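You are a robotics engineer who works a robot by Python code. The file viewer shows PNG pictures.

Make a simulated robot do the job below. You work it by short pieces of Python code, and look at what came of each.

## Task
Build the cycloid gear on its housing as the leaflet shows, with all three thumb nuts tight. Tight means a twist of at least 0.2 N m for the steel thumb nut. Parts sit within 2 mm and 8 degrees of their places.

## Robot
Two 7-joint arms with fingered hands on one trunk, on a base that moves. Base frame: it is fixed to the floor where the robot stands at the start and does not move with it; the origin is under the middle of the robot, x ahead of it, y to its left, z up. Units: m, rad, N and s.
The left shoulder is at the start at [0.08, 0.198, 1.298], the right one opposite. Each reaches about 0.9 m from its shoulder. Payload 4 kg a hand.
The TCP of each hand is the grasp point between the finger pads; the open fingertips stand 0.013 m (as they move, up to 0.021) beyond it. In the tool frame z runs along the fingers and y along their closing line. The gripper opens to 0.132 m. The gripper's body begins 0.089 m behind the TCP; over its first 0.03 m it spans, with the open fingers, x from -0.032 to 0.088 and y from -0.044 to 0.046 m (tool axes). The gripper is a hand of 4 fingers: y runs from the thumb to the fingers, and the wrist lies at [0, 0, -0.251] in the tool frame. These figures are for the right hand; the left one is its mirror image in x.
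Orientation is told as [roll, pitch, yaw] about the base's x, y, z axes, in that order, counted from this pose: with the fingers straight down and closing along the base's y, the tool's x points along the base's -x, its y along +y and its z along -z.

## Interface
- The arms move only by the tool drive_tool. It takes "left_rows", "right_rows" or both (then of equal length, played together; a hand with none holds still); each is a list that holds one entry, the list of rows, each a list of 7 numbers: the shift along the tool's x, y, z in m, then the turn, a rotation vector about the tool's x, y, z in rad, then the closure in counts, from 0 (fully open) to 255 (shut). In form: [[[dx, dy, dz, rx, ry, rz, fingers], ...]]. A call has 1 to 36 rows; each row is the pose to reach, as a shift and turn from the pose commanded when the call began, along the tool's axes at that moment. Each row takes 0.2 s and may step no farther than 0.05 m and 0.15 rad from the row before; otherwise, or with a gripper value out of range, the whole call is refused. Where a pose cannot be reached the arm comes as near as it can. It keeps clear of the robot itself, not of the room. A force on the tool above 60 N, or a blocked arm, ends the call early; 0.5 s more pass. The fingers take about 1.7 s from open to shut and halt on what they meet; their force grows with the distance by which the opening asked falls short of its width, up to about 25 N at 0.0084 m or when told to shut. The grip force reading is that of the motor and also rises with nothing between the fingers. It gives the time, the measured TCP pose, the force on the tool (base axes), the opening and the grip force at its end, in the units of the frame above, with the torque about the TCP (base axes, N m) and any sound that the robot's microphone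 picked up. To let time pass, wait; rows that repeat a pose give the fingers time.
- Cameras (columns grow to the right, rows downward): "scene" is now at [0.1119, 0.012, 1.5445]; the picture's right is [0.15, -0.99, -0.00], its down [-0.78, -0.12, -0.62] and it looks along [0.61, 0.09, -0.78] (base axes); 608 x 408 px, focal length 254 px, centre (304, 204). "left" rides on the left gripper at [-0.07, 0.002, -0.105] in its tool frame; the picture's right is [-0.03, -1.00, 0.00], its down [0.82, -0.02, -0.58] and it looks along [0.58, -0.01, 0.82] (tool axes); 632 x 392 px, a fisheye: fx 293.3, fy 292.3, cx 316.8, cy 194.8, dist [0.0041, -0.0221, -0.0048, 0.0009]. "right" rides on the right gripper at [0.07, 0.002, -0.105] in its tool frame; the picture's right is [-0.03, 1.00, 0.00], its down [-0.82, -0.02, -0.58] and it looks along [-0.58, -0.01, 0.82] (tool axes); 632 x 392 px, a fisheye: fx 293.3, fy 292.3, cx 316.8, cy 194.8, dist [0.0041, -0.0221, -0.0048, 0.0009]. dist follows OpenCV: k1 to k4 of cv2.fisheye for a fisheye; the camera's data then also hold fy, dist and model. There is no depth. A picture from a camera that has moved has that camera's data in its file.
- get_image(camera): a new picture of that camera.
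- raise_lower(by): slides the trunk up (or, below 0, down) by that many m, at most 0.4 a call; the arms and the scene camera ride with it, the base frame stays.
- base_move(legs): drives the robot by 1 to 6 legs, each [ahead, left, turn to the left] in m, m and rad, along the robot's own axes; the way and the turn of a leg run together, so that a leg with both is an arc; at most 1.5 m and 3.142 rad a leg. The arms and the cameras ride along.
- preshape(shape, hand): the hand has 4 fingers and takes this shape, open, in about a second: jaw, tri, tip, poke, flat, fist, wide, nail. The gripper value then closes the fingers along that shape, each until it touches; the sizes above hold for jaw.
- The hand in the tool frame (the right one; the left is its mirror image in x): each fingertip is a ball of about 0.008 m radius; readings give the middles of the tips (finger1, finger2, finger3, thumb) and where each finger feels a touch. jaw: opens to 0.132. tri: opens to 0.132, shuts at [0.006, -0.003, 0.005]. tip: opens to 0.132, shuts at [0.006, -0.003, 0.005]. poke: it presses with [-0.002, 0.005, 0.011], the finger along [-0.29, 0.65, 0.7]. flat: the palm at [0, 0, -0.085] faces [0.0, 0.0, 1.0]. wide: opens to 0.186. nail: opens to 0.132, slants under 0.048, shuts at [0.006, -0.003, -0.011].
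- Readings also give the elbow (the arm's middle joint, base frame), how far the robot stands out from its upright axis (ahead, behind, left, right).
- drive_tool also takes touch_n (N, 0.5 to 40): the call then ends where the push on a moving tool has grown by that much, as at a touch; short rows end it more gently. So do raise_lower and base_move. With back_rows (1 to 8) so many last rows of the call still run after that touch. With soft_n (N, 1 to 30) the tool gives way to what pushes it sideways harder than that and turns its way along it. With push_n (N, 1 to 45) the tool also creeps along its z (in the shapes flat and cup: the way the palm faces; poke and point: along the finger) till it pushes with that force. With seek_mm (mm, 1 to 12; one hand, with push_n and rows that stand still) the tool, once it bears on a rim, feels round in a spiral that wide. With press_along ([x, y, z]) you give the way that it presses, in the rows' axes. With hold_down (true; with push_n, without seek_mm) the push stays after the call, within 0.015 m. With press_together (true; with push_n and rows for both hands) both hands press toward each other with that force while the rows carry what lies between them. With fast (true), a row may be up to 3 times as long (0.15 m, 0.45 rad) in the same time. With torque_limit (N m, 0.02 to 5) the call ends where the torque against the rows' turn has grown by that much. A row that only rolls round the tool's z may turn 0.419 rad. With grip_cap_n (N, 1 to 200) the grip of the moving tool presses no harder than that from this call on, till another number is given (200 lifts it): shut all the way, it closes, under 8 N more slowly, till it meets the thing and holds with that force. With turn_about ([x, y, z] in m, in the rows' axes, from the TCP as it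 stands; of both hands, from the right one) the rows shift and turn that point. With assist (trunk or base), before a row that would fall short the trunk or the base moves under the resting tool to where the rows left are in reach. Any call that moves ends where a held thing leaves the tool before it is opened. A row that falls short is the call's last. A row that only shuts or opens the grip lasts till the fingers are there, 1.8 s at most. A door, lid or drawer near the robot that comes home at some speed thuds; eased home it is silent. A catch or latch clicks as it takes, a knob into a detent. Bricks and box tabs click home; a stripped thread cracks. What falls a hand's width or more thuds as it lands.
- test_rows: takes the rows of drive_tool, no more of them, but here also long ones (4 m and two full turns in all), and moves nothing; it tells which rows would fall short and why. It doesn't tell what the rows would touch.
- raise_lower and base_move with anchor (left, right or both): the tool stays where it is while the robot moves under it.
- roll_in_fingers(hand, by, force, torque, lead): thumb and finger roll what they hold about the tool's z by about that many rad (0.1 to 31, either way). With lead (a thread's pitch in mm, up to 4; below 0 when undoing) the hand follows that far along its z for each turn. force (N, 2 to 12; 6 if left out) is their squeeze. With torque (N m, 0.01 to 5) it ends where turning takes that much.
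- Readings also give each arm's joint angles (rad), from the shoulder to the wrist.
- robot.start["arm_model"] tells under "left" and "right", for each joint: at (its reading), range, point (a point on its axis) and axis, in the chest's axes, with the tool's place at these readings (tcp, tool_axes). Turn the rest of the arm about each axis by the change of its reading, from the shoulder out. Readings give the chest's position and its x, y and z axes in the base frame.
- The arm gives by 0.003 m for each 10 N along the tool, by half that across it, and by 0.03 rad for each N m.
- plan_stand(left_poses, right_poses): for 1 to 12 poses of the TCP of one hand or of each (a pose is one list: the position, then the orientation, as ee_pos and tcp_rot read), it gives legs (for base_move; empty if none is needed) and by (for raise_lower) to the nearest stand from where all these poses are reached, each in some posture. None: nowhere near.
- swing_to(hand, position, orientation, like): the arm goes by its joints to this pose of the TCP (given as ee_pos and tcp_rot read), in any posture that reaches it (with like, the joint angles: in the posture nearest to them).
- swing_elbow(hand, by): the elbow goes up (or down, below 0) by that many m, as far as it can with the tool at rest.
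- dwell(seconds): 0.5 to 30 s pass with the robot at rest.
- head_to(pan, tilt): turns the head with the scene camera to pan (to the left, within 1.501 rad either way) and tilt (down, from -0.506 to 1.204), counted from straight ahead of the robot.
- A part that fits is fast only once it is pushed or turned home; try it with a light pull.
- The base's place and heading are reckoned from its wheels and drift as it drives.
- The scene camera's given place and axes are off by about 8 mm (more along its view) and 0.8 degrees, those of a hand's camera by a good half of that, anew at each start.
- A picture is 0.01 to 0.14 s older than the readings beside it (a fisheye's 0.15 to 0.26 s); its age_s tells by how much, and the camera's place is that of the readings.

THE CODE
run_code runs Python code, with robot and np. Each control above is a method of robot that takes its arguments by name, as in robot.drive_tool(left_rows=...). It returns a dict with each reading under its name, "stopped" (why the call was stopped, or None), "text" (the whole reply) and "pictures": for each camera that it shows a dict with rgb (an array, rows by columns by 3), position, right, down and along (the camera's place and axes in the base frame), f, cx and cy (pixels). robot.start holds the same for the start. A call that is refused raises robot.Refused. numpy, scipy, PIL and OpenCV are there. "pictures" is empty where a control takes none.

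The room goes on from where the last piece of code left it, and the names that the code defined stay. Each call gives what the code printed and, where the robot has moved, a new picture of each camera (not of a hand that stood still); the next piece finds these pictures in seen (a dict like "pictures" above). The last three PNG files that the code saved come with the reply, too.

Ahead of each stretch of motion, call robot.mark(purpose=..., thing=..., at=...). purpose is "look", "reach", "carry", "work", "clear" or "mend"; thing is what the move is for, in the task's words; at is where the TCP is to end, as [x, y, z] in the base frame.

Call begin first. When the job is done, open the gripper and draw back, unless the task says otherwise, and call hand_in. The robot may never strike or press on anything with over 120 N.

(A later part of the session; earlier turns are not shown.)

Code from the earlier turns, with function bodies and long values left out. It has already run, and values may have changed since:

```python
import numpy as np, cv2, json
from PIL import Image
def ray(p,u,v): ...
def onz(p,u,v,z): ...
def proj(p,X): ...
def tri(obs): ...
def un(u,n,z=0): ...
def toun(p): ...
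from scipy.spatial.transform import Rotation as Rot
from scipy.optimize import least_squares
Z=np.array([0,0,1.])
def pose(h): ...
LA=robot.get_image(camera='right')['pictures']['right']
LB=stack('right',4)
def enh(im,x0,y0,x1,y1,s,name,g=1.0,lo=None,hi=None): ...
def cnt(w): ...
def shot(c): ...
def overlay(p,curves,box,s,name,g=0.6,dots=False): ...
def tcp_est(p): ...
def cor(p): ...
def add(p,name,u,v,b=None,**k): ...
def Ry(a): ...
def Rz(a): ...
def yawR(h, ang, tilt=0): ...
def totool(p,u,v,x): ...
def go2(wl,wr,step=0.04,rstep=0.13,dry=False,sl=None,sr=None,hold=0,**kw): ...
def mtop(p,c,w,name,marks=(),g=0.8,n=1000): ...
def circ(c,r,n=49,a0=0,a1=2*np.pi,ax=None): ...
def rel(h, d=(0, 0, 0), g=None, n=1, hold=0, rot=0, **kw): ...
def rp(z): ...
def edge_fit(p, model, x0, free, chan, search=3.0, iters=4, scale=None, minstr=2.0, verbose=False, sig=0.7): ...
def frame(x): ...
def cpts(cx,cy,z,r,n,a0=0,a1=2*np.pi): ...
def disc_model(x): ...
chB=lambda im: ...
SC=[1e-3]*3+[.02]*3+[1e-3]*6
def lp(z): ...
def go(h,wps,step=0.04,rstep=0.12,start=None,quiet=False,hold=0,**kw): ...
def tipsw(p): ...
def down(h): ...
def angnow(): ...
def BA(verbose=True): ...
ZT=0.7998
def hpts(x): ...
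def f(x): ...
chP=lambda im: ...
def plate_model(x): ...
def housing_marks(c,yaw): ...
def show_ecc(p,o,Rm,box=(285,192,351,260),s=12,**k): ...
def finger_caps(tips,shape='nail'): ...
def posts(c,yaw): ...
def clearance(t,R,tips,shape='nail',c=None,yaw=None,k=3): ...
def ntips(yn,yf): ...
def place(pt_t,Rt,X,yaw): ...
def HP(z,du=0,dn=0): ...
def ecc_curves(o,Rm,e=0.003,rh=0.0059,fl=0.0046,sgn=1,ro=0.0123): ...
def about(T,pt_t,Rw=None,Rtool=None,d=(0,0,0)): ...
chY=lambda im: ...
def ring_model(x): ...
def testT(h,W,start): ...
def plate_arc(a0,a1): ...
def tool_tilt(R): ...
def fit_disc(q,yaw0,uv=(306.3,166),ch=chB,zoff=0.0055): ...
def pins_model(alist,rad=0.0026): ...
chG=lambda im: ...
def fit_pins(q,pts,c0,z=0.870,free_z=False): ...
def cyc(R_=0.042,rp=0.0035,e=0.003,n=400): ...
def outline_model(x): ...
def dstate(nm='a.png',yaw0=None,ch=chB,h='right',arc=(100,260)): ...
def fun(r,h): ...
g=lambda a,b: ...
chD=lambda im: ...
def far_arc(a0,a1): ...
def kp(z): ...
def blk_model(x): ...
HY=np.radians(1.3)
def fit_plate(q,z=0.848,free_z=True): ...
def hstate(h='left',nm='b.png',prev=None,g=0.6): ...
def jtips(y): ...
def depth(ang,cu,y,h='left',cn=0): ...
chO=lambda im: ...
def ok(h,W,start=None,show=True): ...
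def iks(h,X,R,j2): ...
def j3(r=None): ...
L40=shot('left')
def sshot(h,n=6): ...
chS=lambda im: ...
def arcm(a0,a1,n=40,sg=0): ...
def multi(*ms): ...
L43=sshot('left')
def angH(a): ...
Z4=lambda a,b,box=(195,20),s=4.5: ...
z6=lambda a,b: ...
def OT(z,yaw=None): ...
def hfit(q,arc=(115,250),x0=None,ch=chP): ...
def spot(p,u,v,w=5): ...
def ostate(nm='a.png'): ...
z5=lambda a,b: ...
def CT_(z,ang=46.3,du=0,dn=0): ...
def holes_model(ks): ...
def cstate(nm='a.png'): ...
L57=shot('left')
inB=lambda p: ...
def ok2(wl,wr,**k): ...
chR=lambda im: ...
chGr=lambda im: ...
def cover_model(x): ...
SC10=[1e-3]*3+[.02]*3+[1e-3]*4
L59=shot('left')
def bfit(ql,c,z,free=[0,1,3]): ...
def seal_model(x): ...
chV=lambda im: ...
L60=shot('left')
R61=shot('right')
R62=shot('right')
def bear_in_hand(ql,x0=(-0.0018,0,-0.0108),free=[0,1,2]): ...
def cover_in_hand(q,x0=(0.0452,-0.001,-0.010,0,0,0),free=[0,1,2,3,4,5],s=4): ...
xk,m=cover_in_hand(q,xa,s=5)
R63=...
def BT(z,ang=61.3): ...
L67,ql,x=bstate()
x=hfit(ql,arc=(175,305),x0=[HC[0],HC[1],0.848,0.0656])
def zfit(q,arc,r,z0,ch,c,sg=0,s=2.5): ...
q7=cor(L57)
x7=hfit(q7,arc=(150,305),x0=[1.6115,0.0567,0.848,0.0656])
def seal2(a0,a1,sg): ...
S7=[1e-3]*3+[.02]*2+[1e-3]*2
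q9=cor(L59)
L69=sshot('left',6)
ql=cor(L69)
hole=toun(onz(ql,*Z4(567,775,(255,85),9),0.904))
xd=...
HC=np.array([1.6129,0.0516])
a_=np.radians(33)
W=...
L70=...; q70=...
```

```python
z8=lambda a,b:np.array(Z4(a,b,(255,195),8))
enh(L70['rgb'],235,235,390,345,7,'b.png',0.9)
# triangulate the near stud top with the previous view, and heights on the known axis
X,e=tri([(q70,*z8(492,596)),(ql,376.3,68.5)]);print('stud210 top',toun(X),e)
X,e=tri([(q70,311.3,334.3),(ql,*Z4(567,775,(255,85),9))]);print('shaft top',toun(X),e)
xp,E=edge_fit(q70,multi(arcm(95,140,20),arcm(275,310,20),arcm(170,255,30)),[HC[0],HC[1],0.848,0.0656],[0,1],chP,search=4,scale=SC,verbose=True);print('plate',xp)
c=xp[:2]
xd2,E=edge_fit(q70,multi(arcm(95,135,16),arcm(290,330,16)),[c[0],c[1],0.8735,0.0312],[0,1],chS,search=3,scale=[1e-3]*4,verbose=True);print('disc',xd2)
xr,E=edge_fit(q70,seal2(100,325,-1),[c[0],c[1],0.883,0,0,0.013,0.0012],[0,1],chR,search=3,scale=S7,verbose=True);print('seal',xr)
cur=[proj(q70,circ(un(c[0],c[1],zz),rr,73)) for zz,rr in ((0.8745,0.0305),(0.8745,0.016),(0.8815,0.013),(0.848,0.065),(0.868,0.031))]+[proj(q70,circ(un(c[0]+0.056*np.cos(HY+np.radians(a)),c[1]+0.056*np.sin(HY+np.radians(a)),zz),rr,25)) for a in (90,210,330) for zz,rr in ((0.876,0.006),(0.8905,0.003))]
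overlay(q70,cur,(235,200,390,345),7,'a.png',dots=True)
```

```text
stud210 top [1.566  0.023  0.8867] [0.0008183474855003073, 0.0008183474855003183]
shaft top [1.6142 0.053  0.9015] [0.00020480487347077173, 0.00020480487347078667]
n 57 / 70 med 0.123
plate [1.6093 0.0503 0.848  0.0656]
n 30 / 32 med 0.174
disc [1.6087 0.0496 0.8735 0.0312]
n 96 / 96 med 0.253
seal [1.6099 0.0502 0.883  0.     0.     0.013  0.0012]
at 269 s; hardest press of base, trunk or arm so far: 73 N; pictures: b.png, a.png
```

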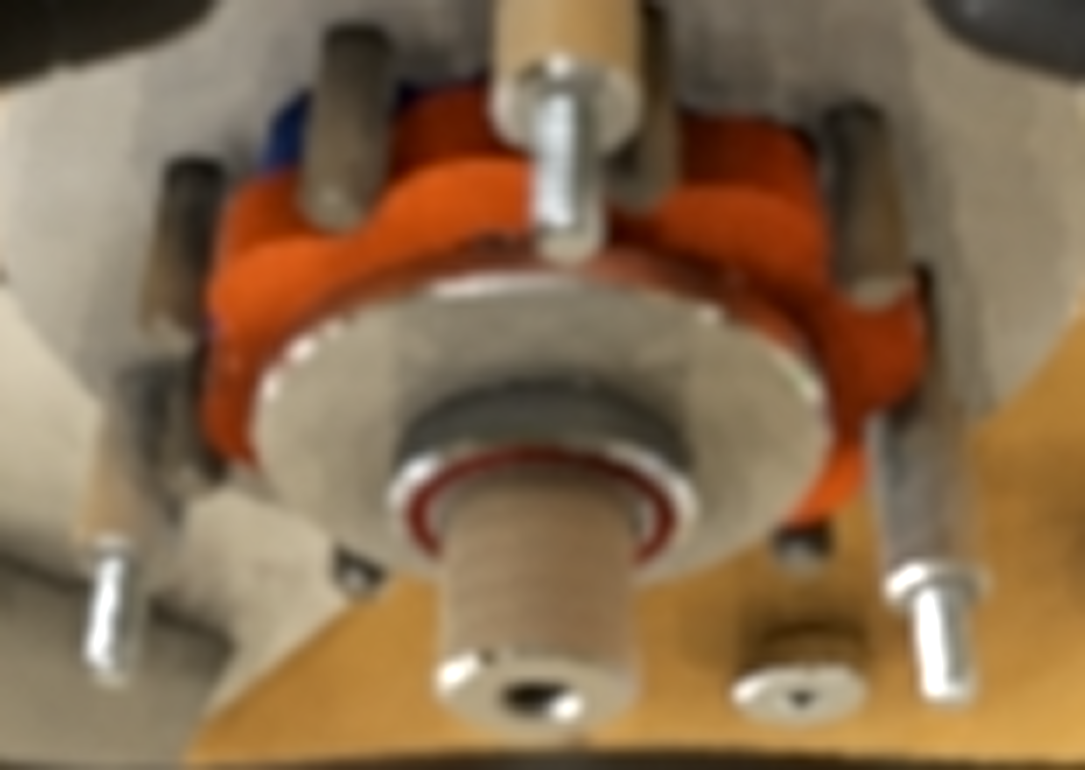

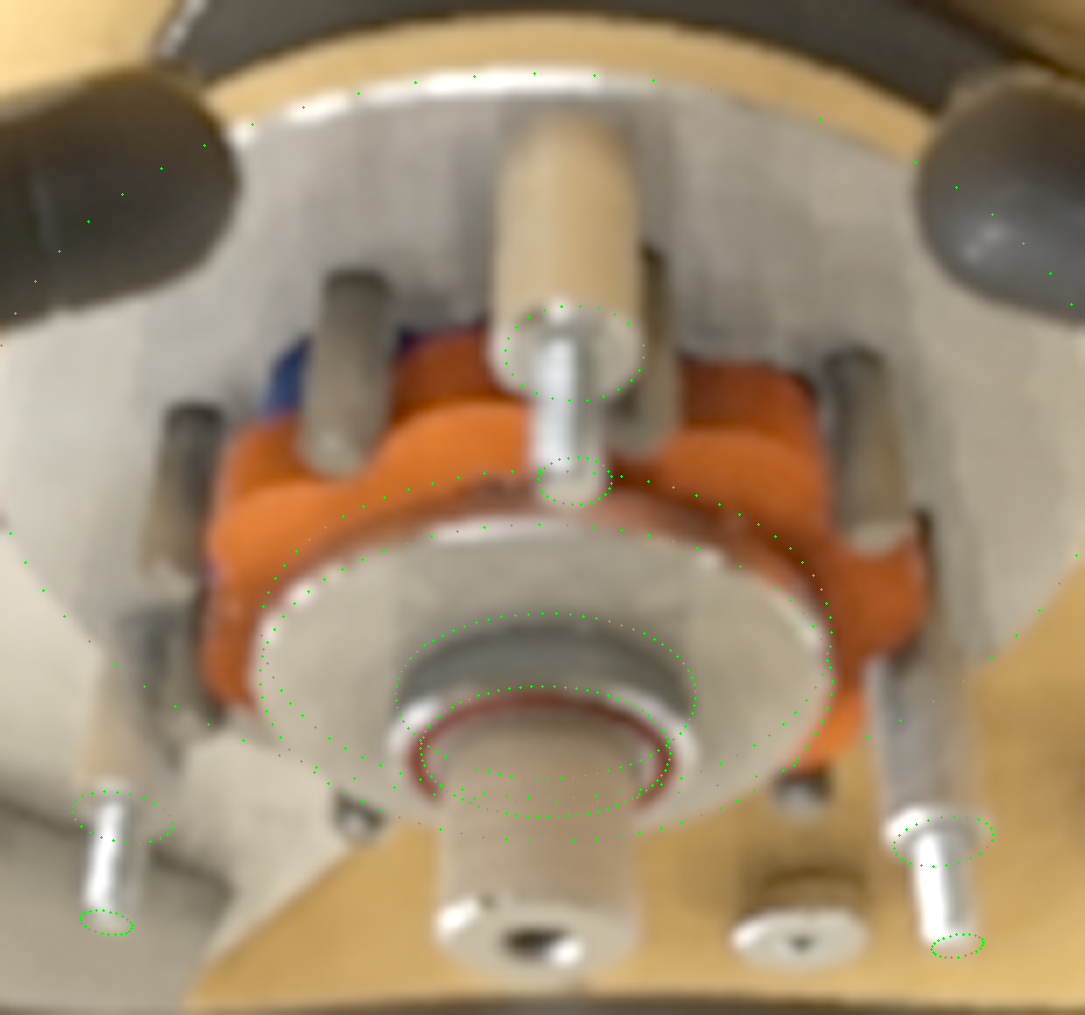

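```python
def panel(p,c,zt,box,s,g=1.0,lo=None,hi=None):
    q=cor(p);x0,y0,x1,y1=box;im=enh(p['rgb'],x0,y0,x1,y1,s,None,g,lo,hi).copy();im2=im.copy()
    for rr,zz in ((0.010,zt),(0.010,zt+0.0295)):
        pts=((proj(q,circ(un(c[0],c[1],zz),rr,37))-[x0,y0]+0.5)*s-0.5)
        for a in pts: cv2.circle(im2,(int(round(a[0])),int(round(a[1]))),1,(0,255,0),-1)
    return np.hstack([im,im2])
a=panel(L43,(0.619,0.4008),0.8215,(288,150,348,235),9,1.0,60,170)
b=panel(L57,x7[:2],0.8745,(290,135,346,212),10,1.0,40,150)
Image.fromarray(a).save('a.png');Image.fromarray(b).save('b.png')
enh(LB['rgb'],400,45,465,100,15,'c.png',1.5)
```

```text
at 269 s; hardest press of base, trunk or arm so far: 73 N; pictures: a.png, b.png, c.png
```

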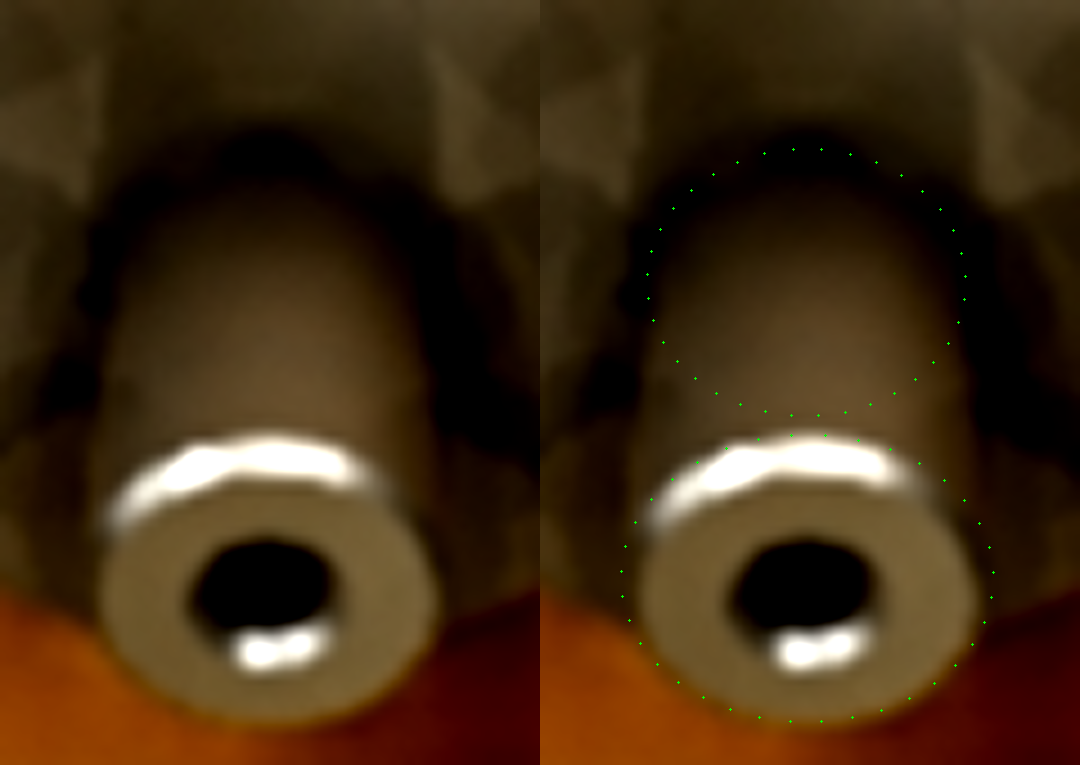

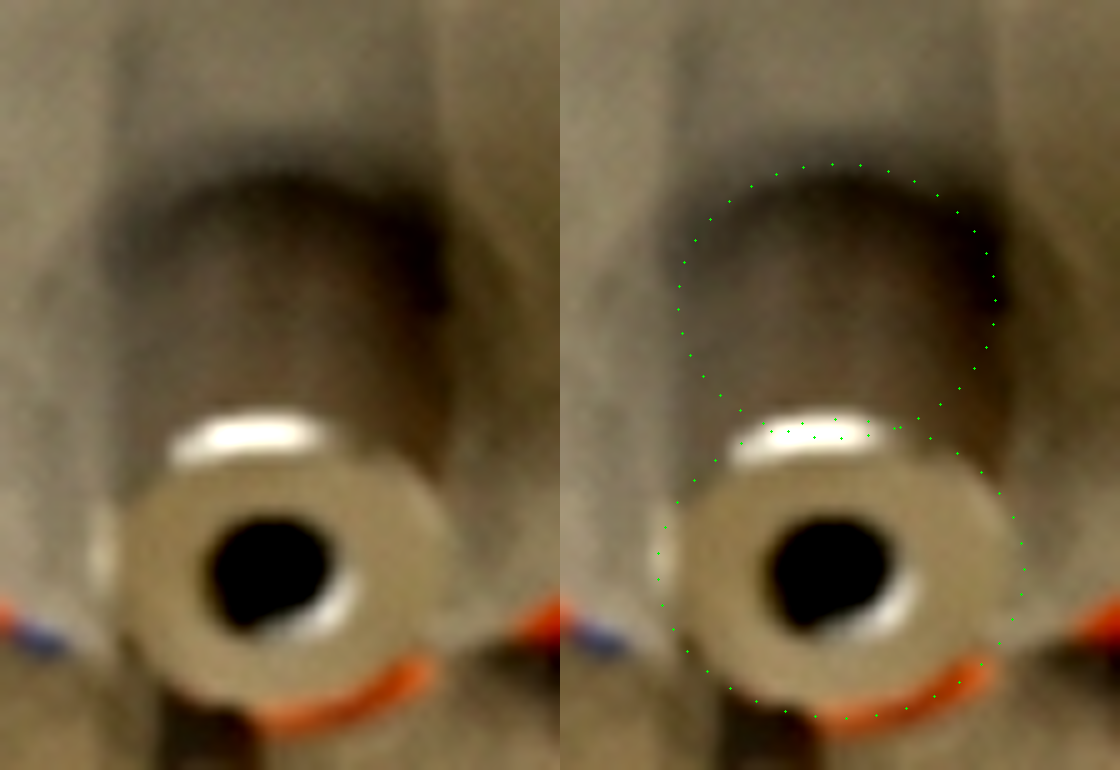

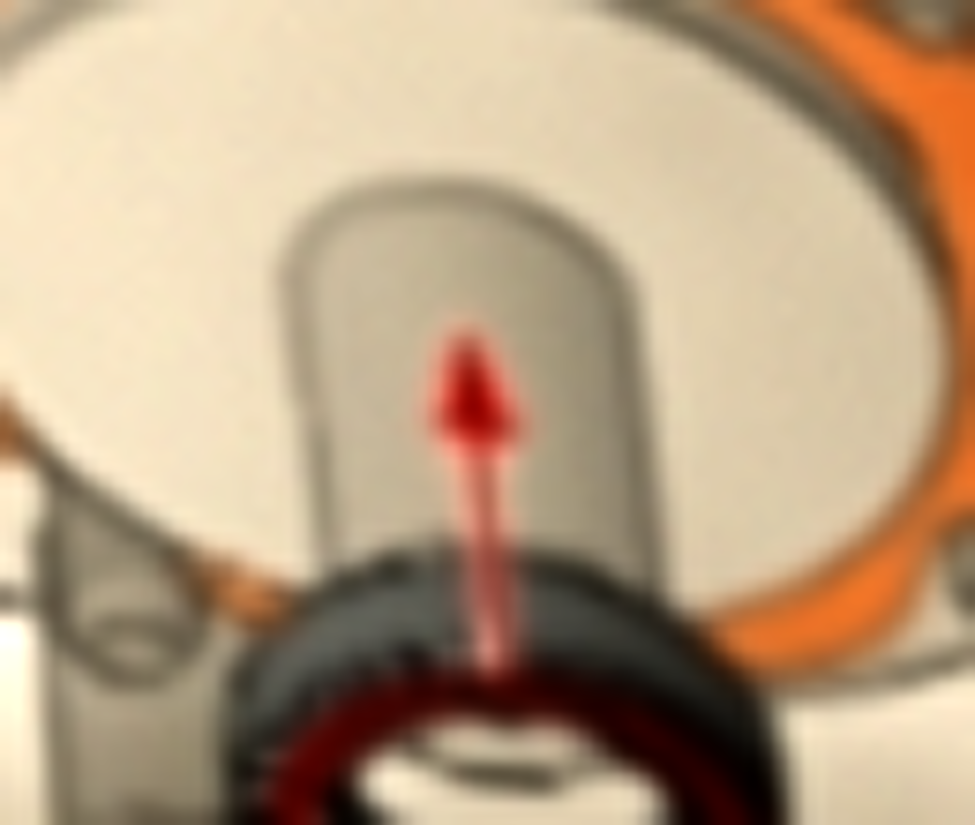

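```python
sp=shot('scene')
for nm_,uv,zz in (('pin1',(102.5,249),0.857),('pin2',(122,238.5),0.857),('bore',(106,236.3),0.82),('holeA',(106.7,221),0.807),('holeB',(91.1,251),0.807),('nutA',(86,231),0.808)): print(nm_,toun(onz(sp,*uv,zz)))
W=[(un(1.44,0.10,0.905),yawR('left',50),None),(un(1.32,0.185,0.915),yawR('left',68),None),(un(1.16,0.235,0.92),yawR('left',90),None),(un(1.015,0.245,0.915),yawR('left',108),cnt(0.10))]
if ok('left',W):
    robot.mark(purpose='mend',thing='green cover',at=[float(v) for v in W[-1][0]])
    r=go('left',W,hold=2,step=0.05);j3()
    L71=shot('left');q71=cor(L71)
    enh(L71['rgb'],200,40,440,250,4.5,'a.png',0.7)
```

```text
pin1 [1.0061 0.2396 0.857 ]
pin2 [1.0608 0.2397 0.857 ]
bore [1.007  0.3009 0.82  ]
holeA [1.0169 0.3622 0.807 ]
holeB [0.9509 0.2884 0.807 ]
nutA [0.9546 0.3634 0.808 ]
17 every row is in reach
t 272.9 stopped None
  left pos [1.028, -0.1945, 0.9127] un [1.0165 0.2475 0.9127] rot [-0.004, -0.001, -1.681] F [0.0, -0.3, 0.8] T [0.0, -0.02, -0.03] w 0.0947 gf 0.1
  > left_mean force: [-0.28, 0.14, -0.11]
  > right_mean force: [0.03, 0.27, -0.21]
  > left joints allow a turn about the tool's z of: [3.665, -2.793]
  > hardest press of base, trunk or arm so far: 73 N
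  > stops so far: 1
  left [0.988, 0.003, 0.824, 1.19, 1.983, 2.71, 0.346] j3 at [ 0.08   0.198 -0.168]
  right [-0.115, -0.415, 1.23, 1.21, 1.99, 2.71, 0.264] j3 at [ 0.012 -0.205 -0.154]
at 273 s; hardest press of base, trunk or arm so far: 73 N; pictures: scene, left, a.png
```

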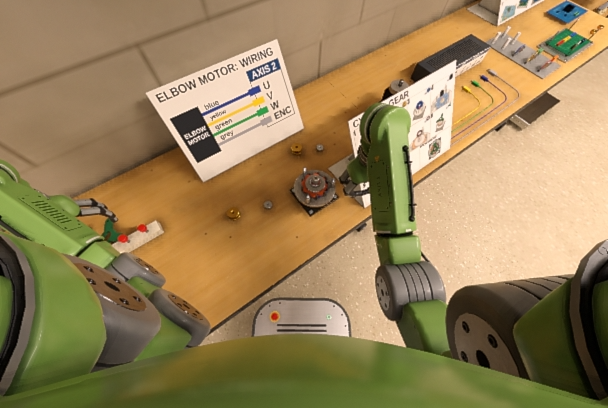

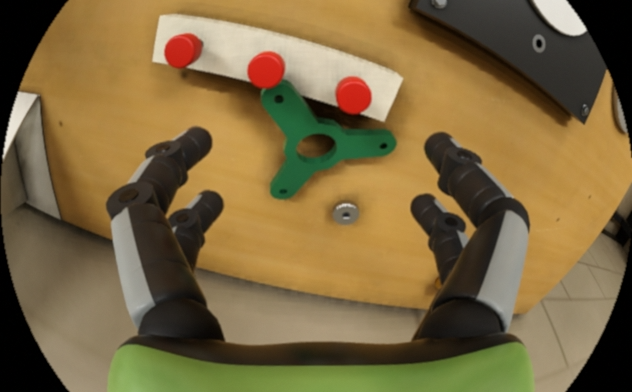

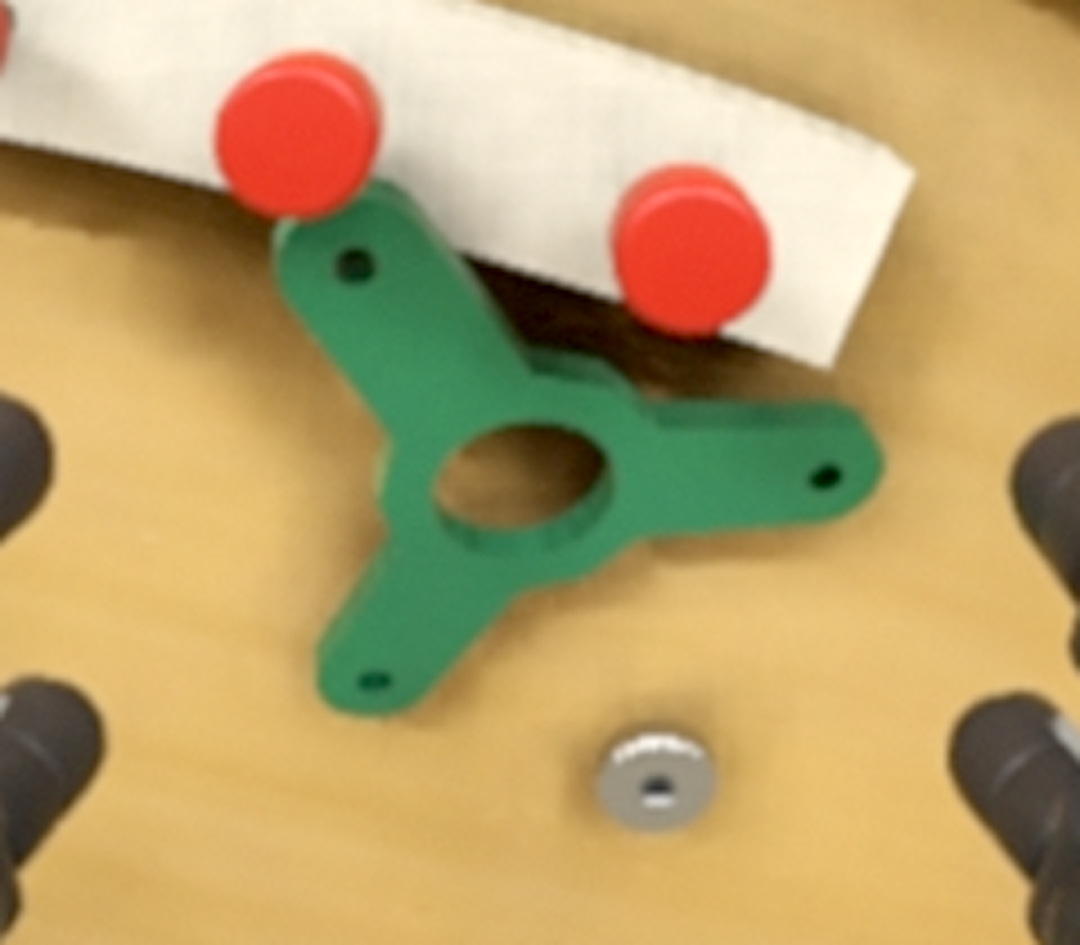

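```python
L72=sshot('left',8);q72=cor(L72)
zz_=lambda a,b:np.array(Z4(a,b,(200,40),4.5))
pts=[zz_(354,266),zz_(374,681),zz_(824,476),zz_(523,487)]
def f(x):
    o,Rm=frame(x);P=[o+Rm@np.array([0.056*np.cos(a),0.056*np.sin(a),0]) for a in (0,2*np.pi/3,-2*np.pi/3)]+[o]
    return (proj(q72,np.array(P))-np.array(pts)).ravel()
s=least_squares(f,[1.0,0.285,0.815,-0.2,-0.15,np.radians(-52)],x_scale=[1e-3]*3+[.02]*3);print(s.x,s.fun.round(2))
xc,E=edge_fit(q72,lambda x:tuple(a[:88] for a in cover_model(x)),[*s.x,0.056,0.0033,0.0162,0.012],[0,1,2,3,4,5],chV,search=2,scale=SC10,verbose=True);print(xc,np.degrees(xc[3:6]))
o,Rm=frame(xc);print([toun(o+Rm@np.array([0.056*np.cos(a),0.056*np.sin(a),0])) for a in (0,2*np.pi/3,-2*np.pi/3)],toun(Rm[:,2]))
for nm_,uv,z_ in (('pin2',zz_(297,140),0.857),('pin1',zz_(692,255),0.857),('rack corner',zz_(832,368),0.825),('rack edge',zz_(465,253),0.825),('rack edge2',zz_(0,135),0.825),('nutA',zz_(658,790),0.808)): print(nm_,toun(onz(q72,*uv,z_)))
A=enh(L72['rgb'],285,118,350,178,8,None,0.6,0,140);B=enh(L40['rgb'],319,131,384,191,8,None,0.6,0,140)
Image.fromarray(np.hstack([A,B])).save('a.png')
overlay(q72,[proj(q72,cover_model(xc)[0])],(250,70,405,205),7,'b.png',dots=True)
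enh(R62['rgb'],235,15,365,135,8,'c.png',0.8,0,130)
```

```text
[ 1.0068  0.2757  0.8162 -0.2103 -0.2275 -0.7344] [-0.05 -0.27  0.04 -0.25 -0.12 -0.21  0.13  0.73]
n 83 / 88 med 0.129
[ 1.0065  0.2763  0.816  -0.2105 -0.2174 -0.7367  0.056   0.0033  0.0162
  0.012 ] [-12.0602 -12.4582 -42.2087]
[array([1.0461, 0.2405, 0.8327]), array([1.0193, 0.3301, 0.8072]), array([0.954 , 0.2584, 0.8081])] [-0.2141  0.2073  0.9546]
pin2 [1.0578 0.2183 0.857 ]
pin1 [1.0047 0.2164 0.857 ]
rack corner [0.9686 0.233  0.825 ]
rack edge [1.0308 0.2354 0.825 ]
rack edge2 [1.1073 0.2372 0.825 ]
nutA [0.9547 0.3369 0.808 ]
at 273 s; hardest press of base, trunk or arm so far: 73 N; pictures: a.png, b.png, c.png
```

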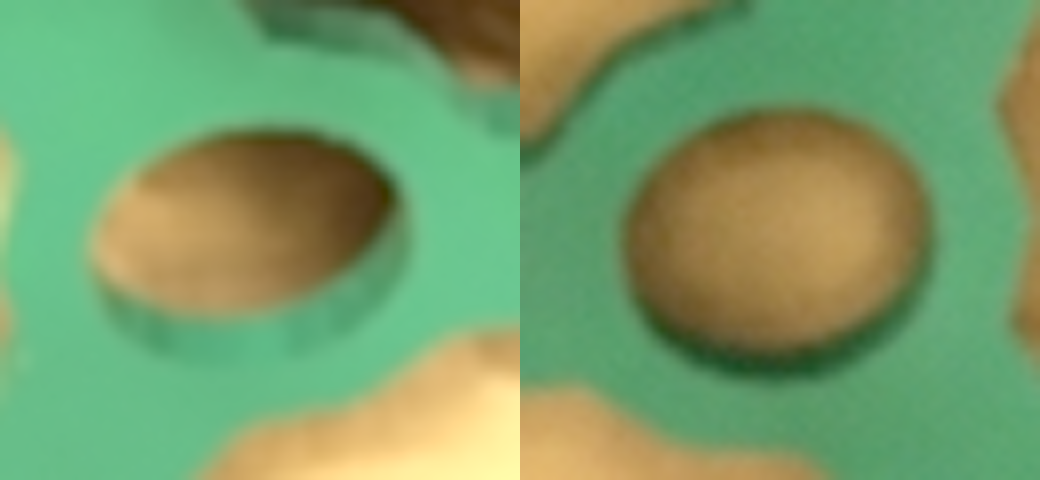

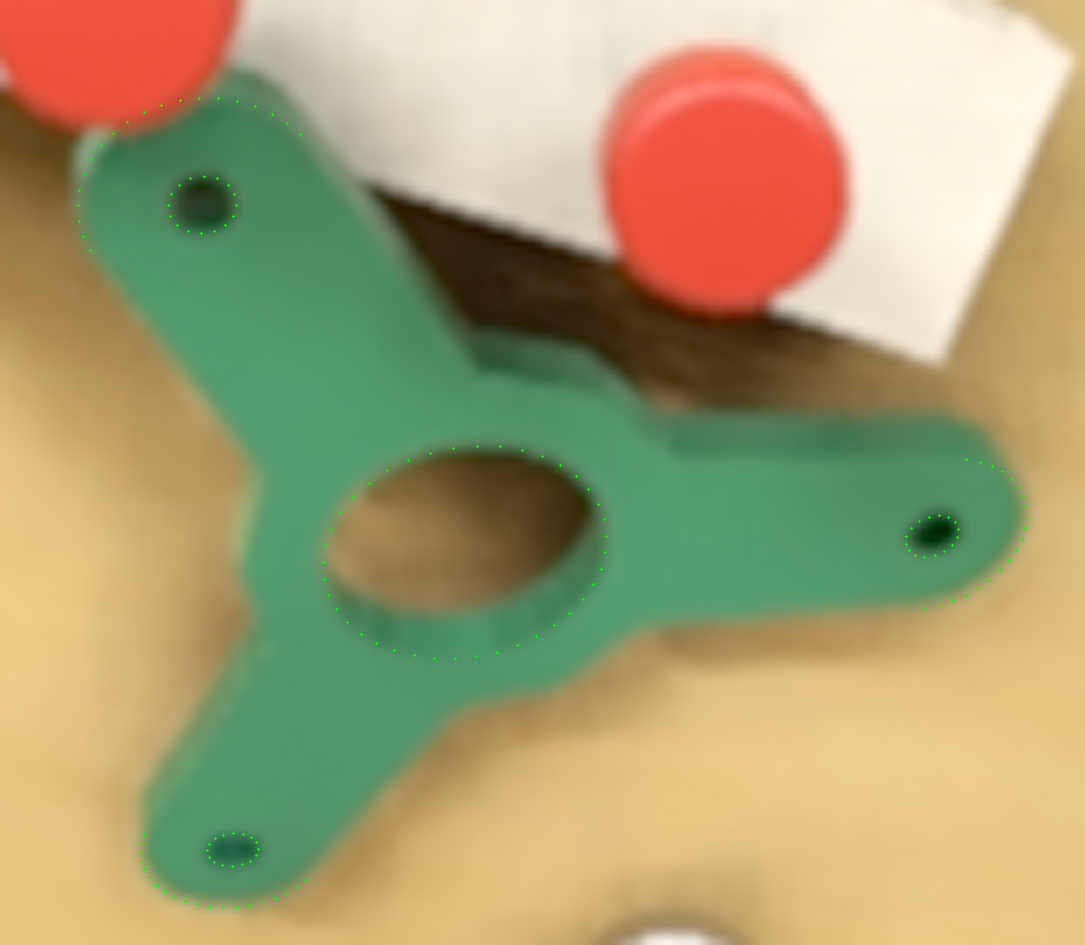

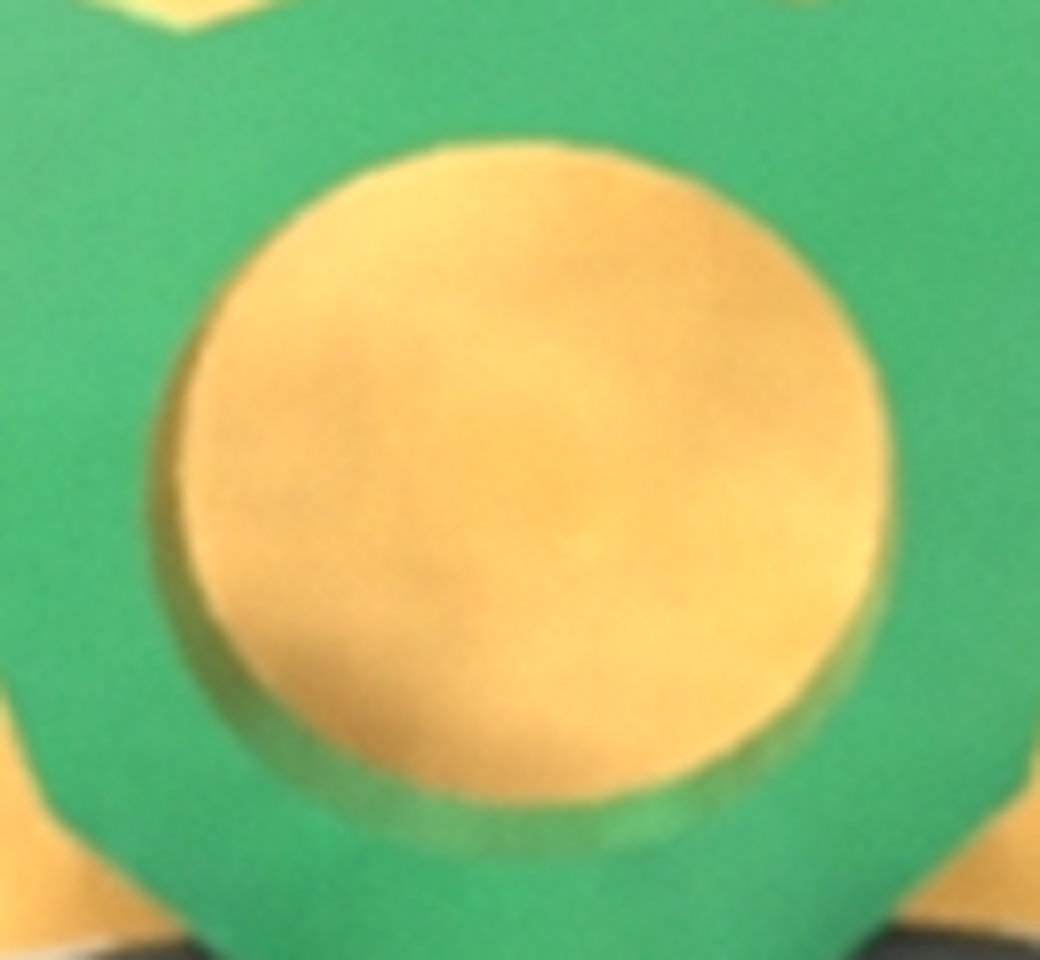

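```python
# outline of the cover from the earlier close view
q62=cor(R62);t,R=q62['T'];Rm=R@Rot.from_rotvec([xk[3],xk[4],0]).as_matrix()@Rz(xk[5]);o=t+R@xk[:3]
def oncov(a,b):
    oo,d=ray(q62,*Z4(a,b,(130,0),3.3));X=oo+d*((o-oo)@Rm[:,2])/(d@Rm[:,2]);return (Rm.T@(X-o)*[-1,1,1]*1000).round(1)[:2]
print([oncov(*p) for p in [(320,277),(370,386),(809,258),(771,372),(423,62),(548,20),(682,48),(492,650),(677,650)]])
print(R61['tips'],R62['tips'])
tp=L72['tips'];RH=yawR('left',105)
k=min([i for i in range(4) if tp[i][0]<0],key=lambda i:toun(RH@tp[i])[0]);hk=tp[k];print(k,tp)
B0=un(1.0070,0.2775,0.8158)
W=[(B0+Z*0.03-RH@hk,RH,None,0.03),(B0+Z*0.012-RH@hk,RH,None,0.01)]
if ok('left',W+[(B0+un(0.011,0.024,0)-RH@hk,RH,None)],q72['T']):
    robot.mark(purpose='mend',thing='green cover',at=[float(v) for v in B0-RH@hk])
    r=go('left',W,start=q72['T'],hold=2)
    L73=shot('left');q73=cor(L73)
    xc2,E=edge_fit(q73,lambda x:tuple(a[:88] for a in cover_model(x)),xc,[0,1],chV,search=6,scale=SC10,verbose=True);print(xc2[:3],[toun(a) for a in tipsw(q73)])
    overlay(q73,[proj(q73,cover_model(xc2)[0])],(330,20,560,240),4.6,'a.png',dots=True)
```

```text
[array([ -0.2, -26. ]), array([ 13., -22.]), array([-0.3, 26.1]), array([12.7, 22.4]), array([-22.5, -12.6]), array([-25.8,   0. ]), array([-22.5,  13. ]), array([ 49.5, -11.5]), array([49.8, 12.2])]
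[[ 0.0173  0.0179 -0.0122]
 [-0.018   0.0151 -0.0119]
 [-0.0175 -0.0144 -0.0109]
 [ 0.0186 -0.019  -0.0125]] [[ 0.0173  0.0179 -0.0122]
 [-0.018   0.0151 -0.0119]
 [-0.0175 -0.0144 -0.0109]
 [ 0.0186 -0.019  -0.0125]]
3 [[-0.0186  0.0583  0.0045]
 [ 0.0172  0.0584  0.0045]
 [ 0.0182 -0.0577  0.0054]
 [-0.0181 -0.0583  0.005 ]]
7 every row is in reach
t 274.6 stopped None
  left pos [1.0934, -0.1585, 0.8333] un [1.0612 0.3073 0.8333] rot [0.003, 0.001, -1.739] F [0.4, 0.6, -0.3] T [0.01, 0.02, -0.01] w 0.0947 gf 0.0
  > left_mean force: [0.0, 0.03, 0.15]
  > right_mean force: [-0.41, -0.25, -0.05]
  > left joints allow a turn about the tool's z of: [3.84, -2.269]
  > hardest press of base, trunk or arm so far: 73 N
  > stops so far: 1
n 78 / 88 med 0.265
[1.0058 0.2767 0.816 ] [array([1.1227, 0.3037, 0.8292]), array([1.1136, 0.3383, 0.8293]), array([1.0011, 0.3096, 0.8282]), array([1.0099, 0.2743, 0.8285])]
at 275 s; hardest press of base, trunk or arm so far: 73 N; pictures: scene, left, a.png
```

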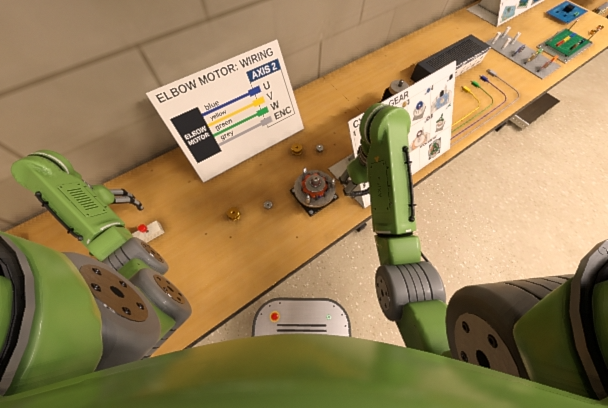

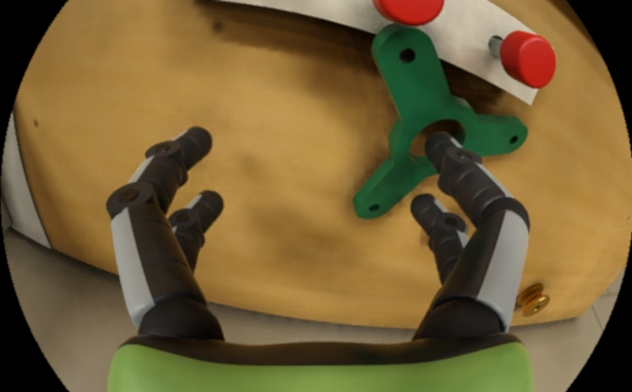

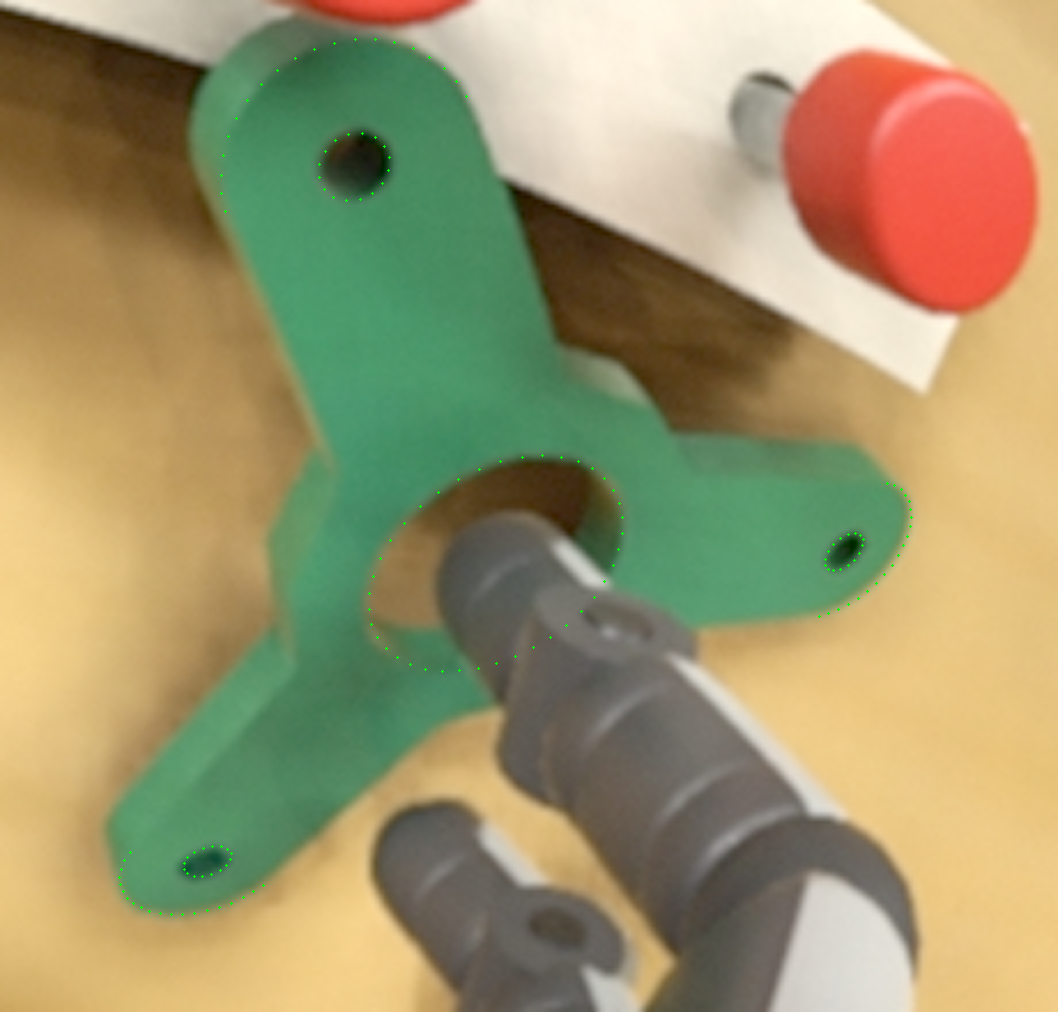

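```python
t,R=q73['T'];p1=t+un(-0.0045,0.002,-0.0128)
W=[(t+un(-0.004,0.002,-0.005),R,None,0.005),(p1,R,None,0.004),(p1+un(0.007,0.026,0),R,None,0.005)]
r=go('left',W,start=q73['T'],touch_n=5,hold=2)
L74=shot('left');q74=cor(L74);enh(L74['rgb'],330,20,560,260,4.4,'a.png',0.7)
```

```text
t 277.5 stopped None
  left pos [1.1053, -0.1333, 0.8222] un [1.0616 0.3352 0.8222] rot [0.003, 0.001, -1.739] F [0.3, 1.4, 1.1] T [-0.01, 0.12, -0.05] w 0.0989 gf 0.1
  > left_mean force: [-0.11, -0.11, 0.76]
  > left_touch: [-, -, -, [-0.0166, -0.0635, 0.0127]]
  > right_mean force: [-0.28, 0.35, 0.09]
  > left joints allow a turn about the tool's z of: [4.014, -2.094]
  > hardest press of base, trunk or arm so far: 73 N
  > stops so far: 1
at 278 s; hardest press of base, trunk or arm so far: 73 N; pictures: scene, left, a.png
```

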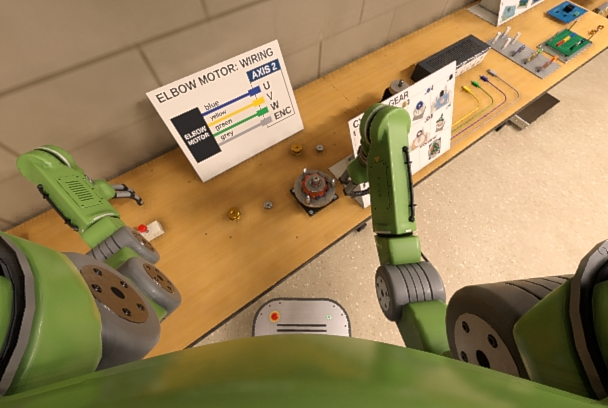

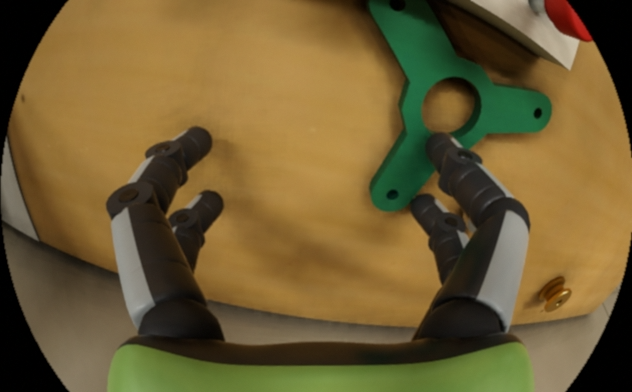

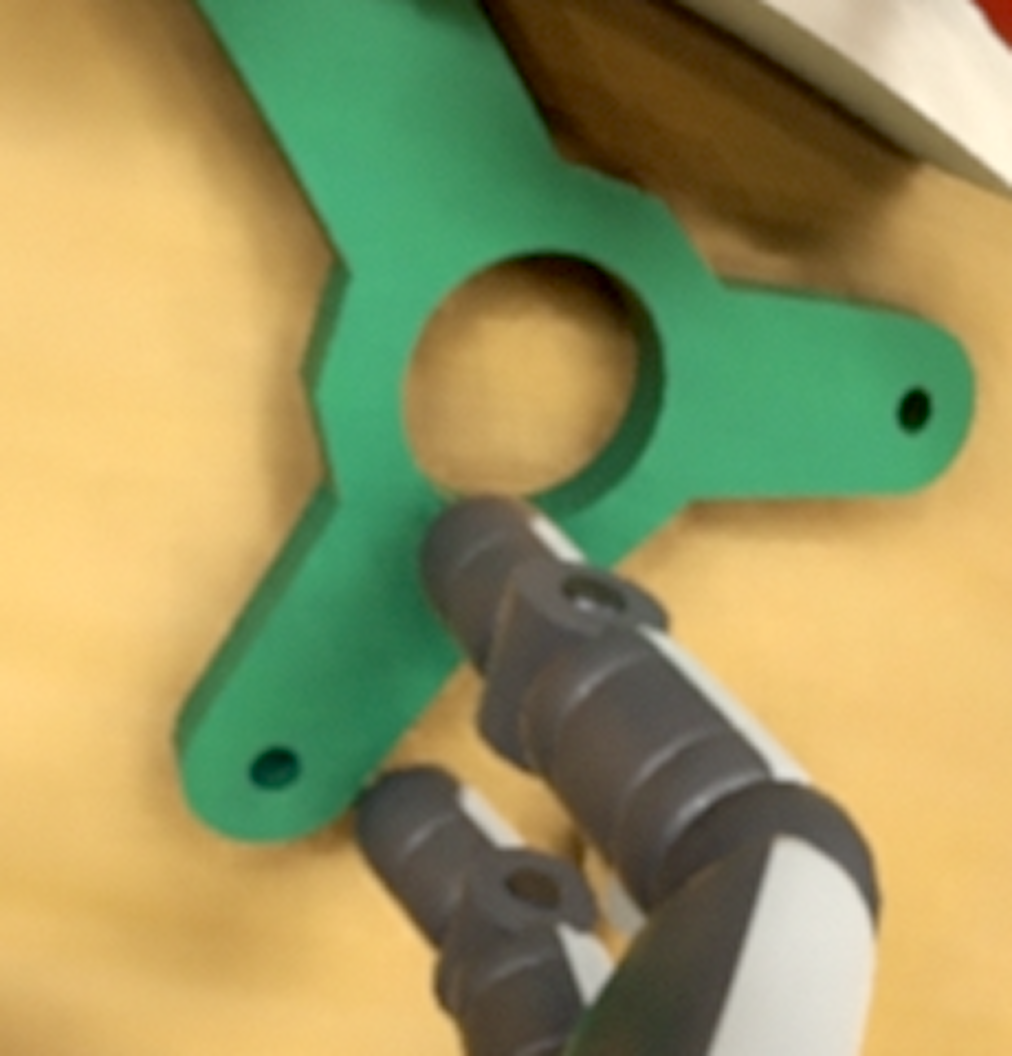

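```python
z44=lambda a,b:np.array(Z4(a,b,(330,20),4.4))
pts=[z44(275,768),z44(914,410),np.array([397.5,4.5]),z44(534,385)]
def f(x):
    o,Rm=frame(x);P=[o+Rm@np.array([0.056*np.cos(a),0.056*np.sin(a),0]) for a in (0,2*np.pi/3,-2*np.pi/3)]+[o]
    return (proj(q74,np.array(P))-np.array(pts)).ravel()
s=least_squares(f,[1.01,0.285,0.807,0,0,np.radians(77)],x_scale=[1e-3]*3+[.02]*3);print(s.x,s.fun.round(2))
xc,E=edge_fit(q74,lambda x:tuple(a[:88] for a in cover_model(x)),[*s.x,0.056,0.0033,0.0162,0.012],[0,1,2,3,4,5],chV,search=2,scale=SC10,verbose=True);print(xc,np.degrees(xc[3:6]))
o,Rm=frame(xc);print([toun(o+Rm@np.array([0.056*np.cos(a),0.056*np.sin(a),0])) for a in (0,2*np.pi/3,-2*np.pi/3)])
nA=un(0.9547,0.3369,0.807);print('nutA in cover',Rm.T@(nA-o),'rack edge',[Rm.T@(un(u_,0.235,0.807)-o) for u_ in (0.97,1.0,1.04)])
```

```text
[1.01   0.2847 0.8054 0.0322 0.0375 1.4049] [ 0.48 -0.5  -0.72  0.63 -0.75 -0.55  0.89  0.51]
n 74 / 88 med 0.146
[ 1.0109  0.2848  0.8079 -0.0076  0.0007  1.4132  0.056   0.0033  0.0162
  0.012 ] [-0.4336  0.0414 80.9713]
[array([1.0197, 0.3401, 0.8075]), array([0.9586, 0.2647, 0.8081]), array([1.0544, 0.2495, 0.8082])]
nutA in cover [ 0.0427  0.0637 -0.0006] rack edge [array([-0.0556,  0.0326, -0.0014]), array([-0.0509,  0.0029, -0.0013]), array([-0.0446, -0.0366, -0.0013])]
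at 278 s; hardest press of base, trunk or arm so far: 73 N; pictures: none, as the robot has not moved
```

```python
q=cor(L60);t,R=q['T'];print(L60['tips'],toun(t))
cur=[]
for a,b,r_ in finger_caps(L60['tips'],'nail'):
    for X in (a,b):
        Xw=t+R@X;d=Xw-q['position'];d/=np.linalg.norm(d);e1=np.cross(d,Z);e1/=np.linalg.norm(e1);e2=np.cross(d,e1);cur.append(proj(q,circ(Xw,r_,33,ax=(e1,e2))))
overlay(q,cur,(100,125,330,300),4.8,'a.png',0.5,dots=True)
# side view of the nail fingers: left hand as seen by the right camera
enh(R63['rgb'],490,235,600,345,9,'b.png',0.6)
```

```text
[[-0.0181  0.0241 -0.0114]
 [ 0.0183  0.0241 -0.0112]
 [ 0.0178 -0.024  -0.0113]
 [-0.0181 -0.0237 -0.0104]] [0.5512 0.2099 0.7963]
at 278 s; hardest press of base, trunk or arm so far: 73 N; pictures: a.png, b.png
```

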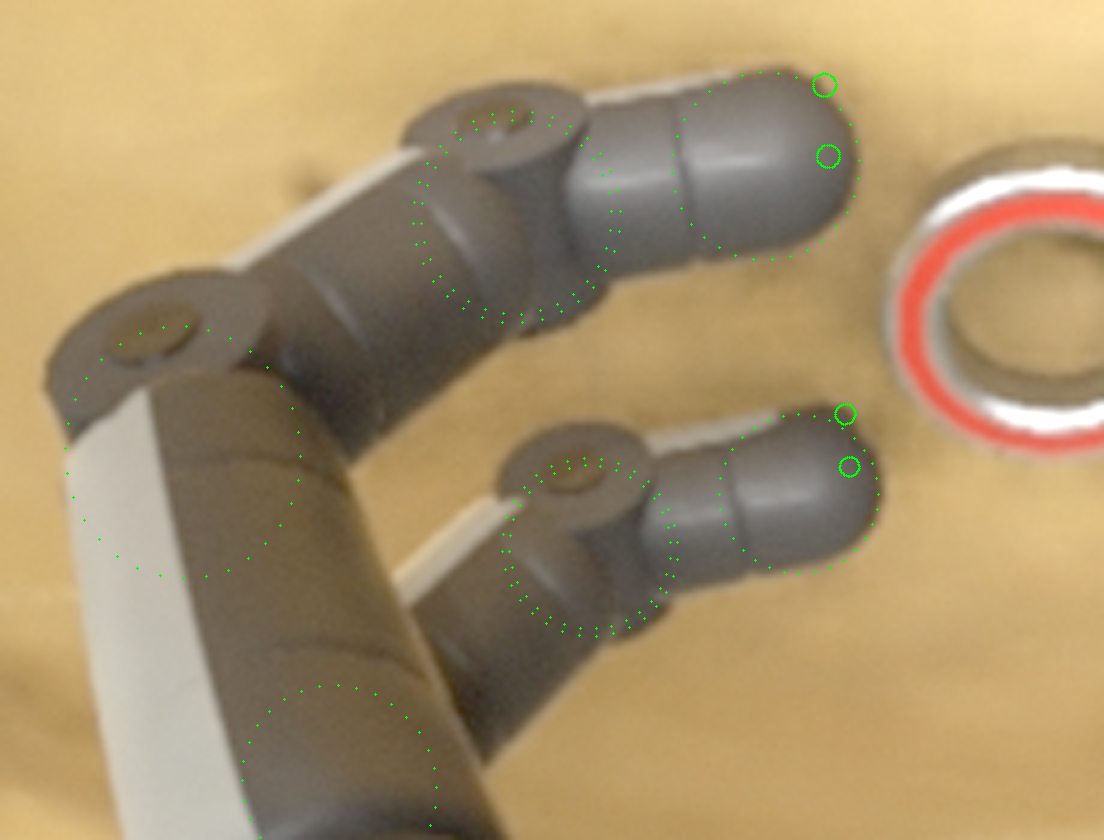

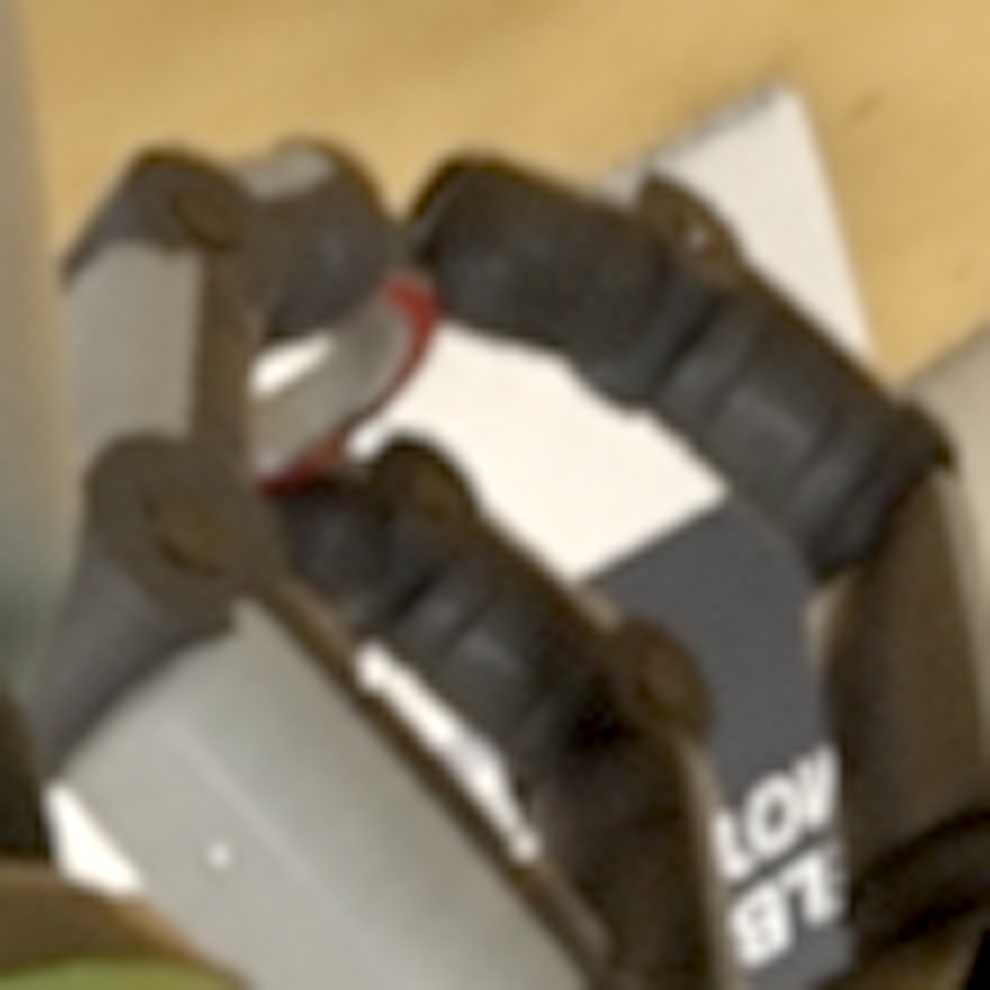

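```python
t,R=pose('left')
W=[(t+un(0,0,-0.001),R,None,0.002),(t+un(0.017,0.004,-0.001),R,None,0.0045),(t+un(0.017,0.004,0.014),R,None,0.015)]
r=go('left',W,hold=2)
L75=shot('left');q75=cor(L75)
enh(L75['rgb'],330,0,560,260,4,'a.png',0.7)
```

```text
t 279.5 stopped None
  left pos [1.1233, -0.1369, 0.8355] un [1.0795 0.3394 0.8355] rot [0.005, -0.001, -1.739] F [0.3, -0.6, -0.3] T [0.01, 0.02, 0.01] w 0.0994 gf 0.0
  > left_mean force: [0.19, -0.23, 0.27]
  > right_mean force: [-0.2, 0.3, -0.05]
  > left joints allow a turn about the tool's z of: [4.014, -2.094]
  > hardest press of base, trunk or arm so far: 73 N
  > stops so far: 1
at 280 s; hardest press of base, trunk or arm so far: 73 N; pictures: scene, left, a.png
```

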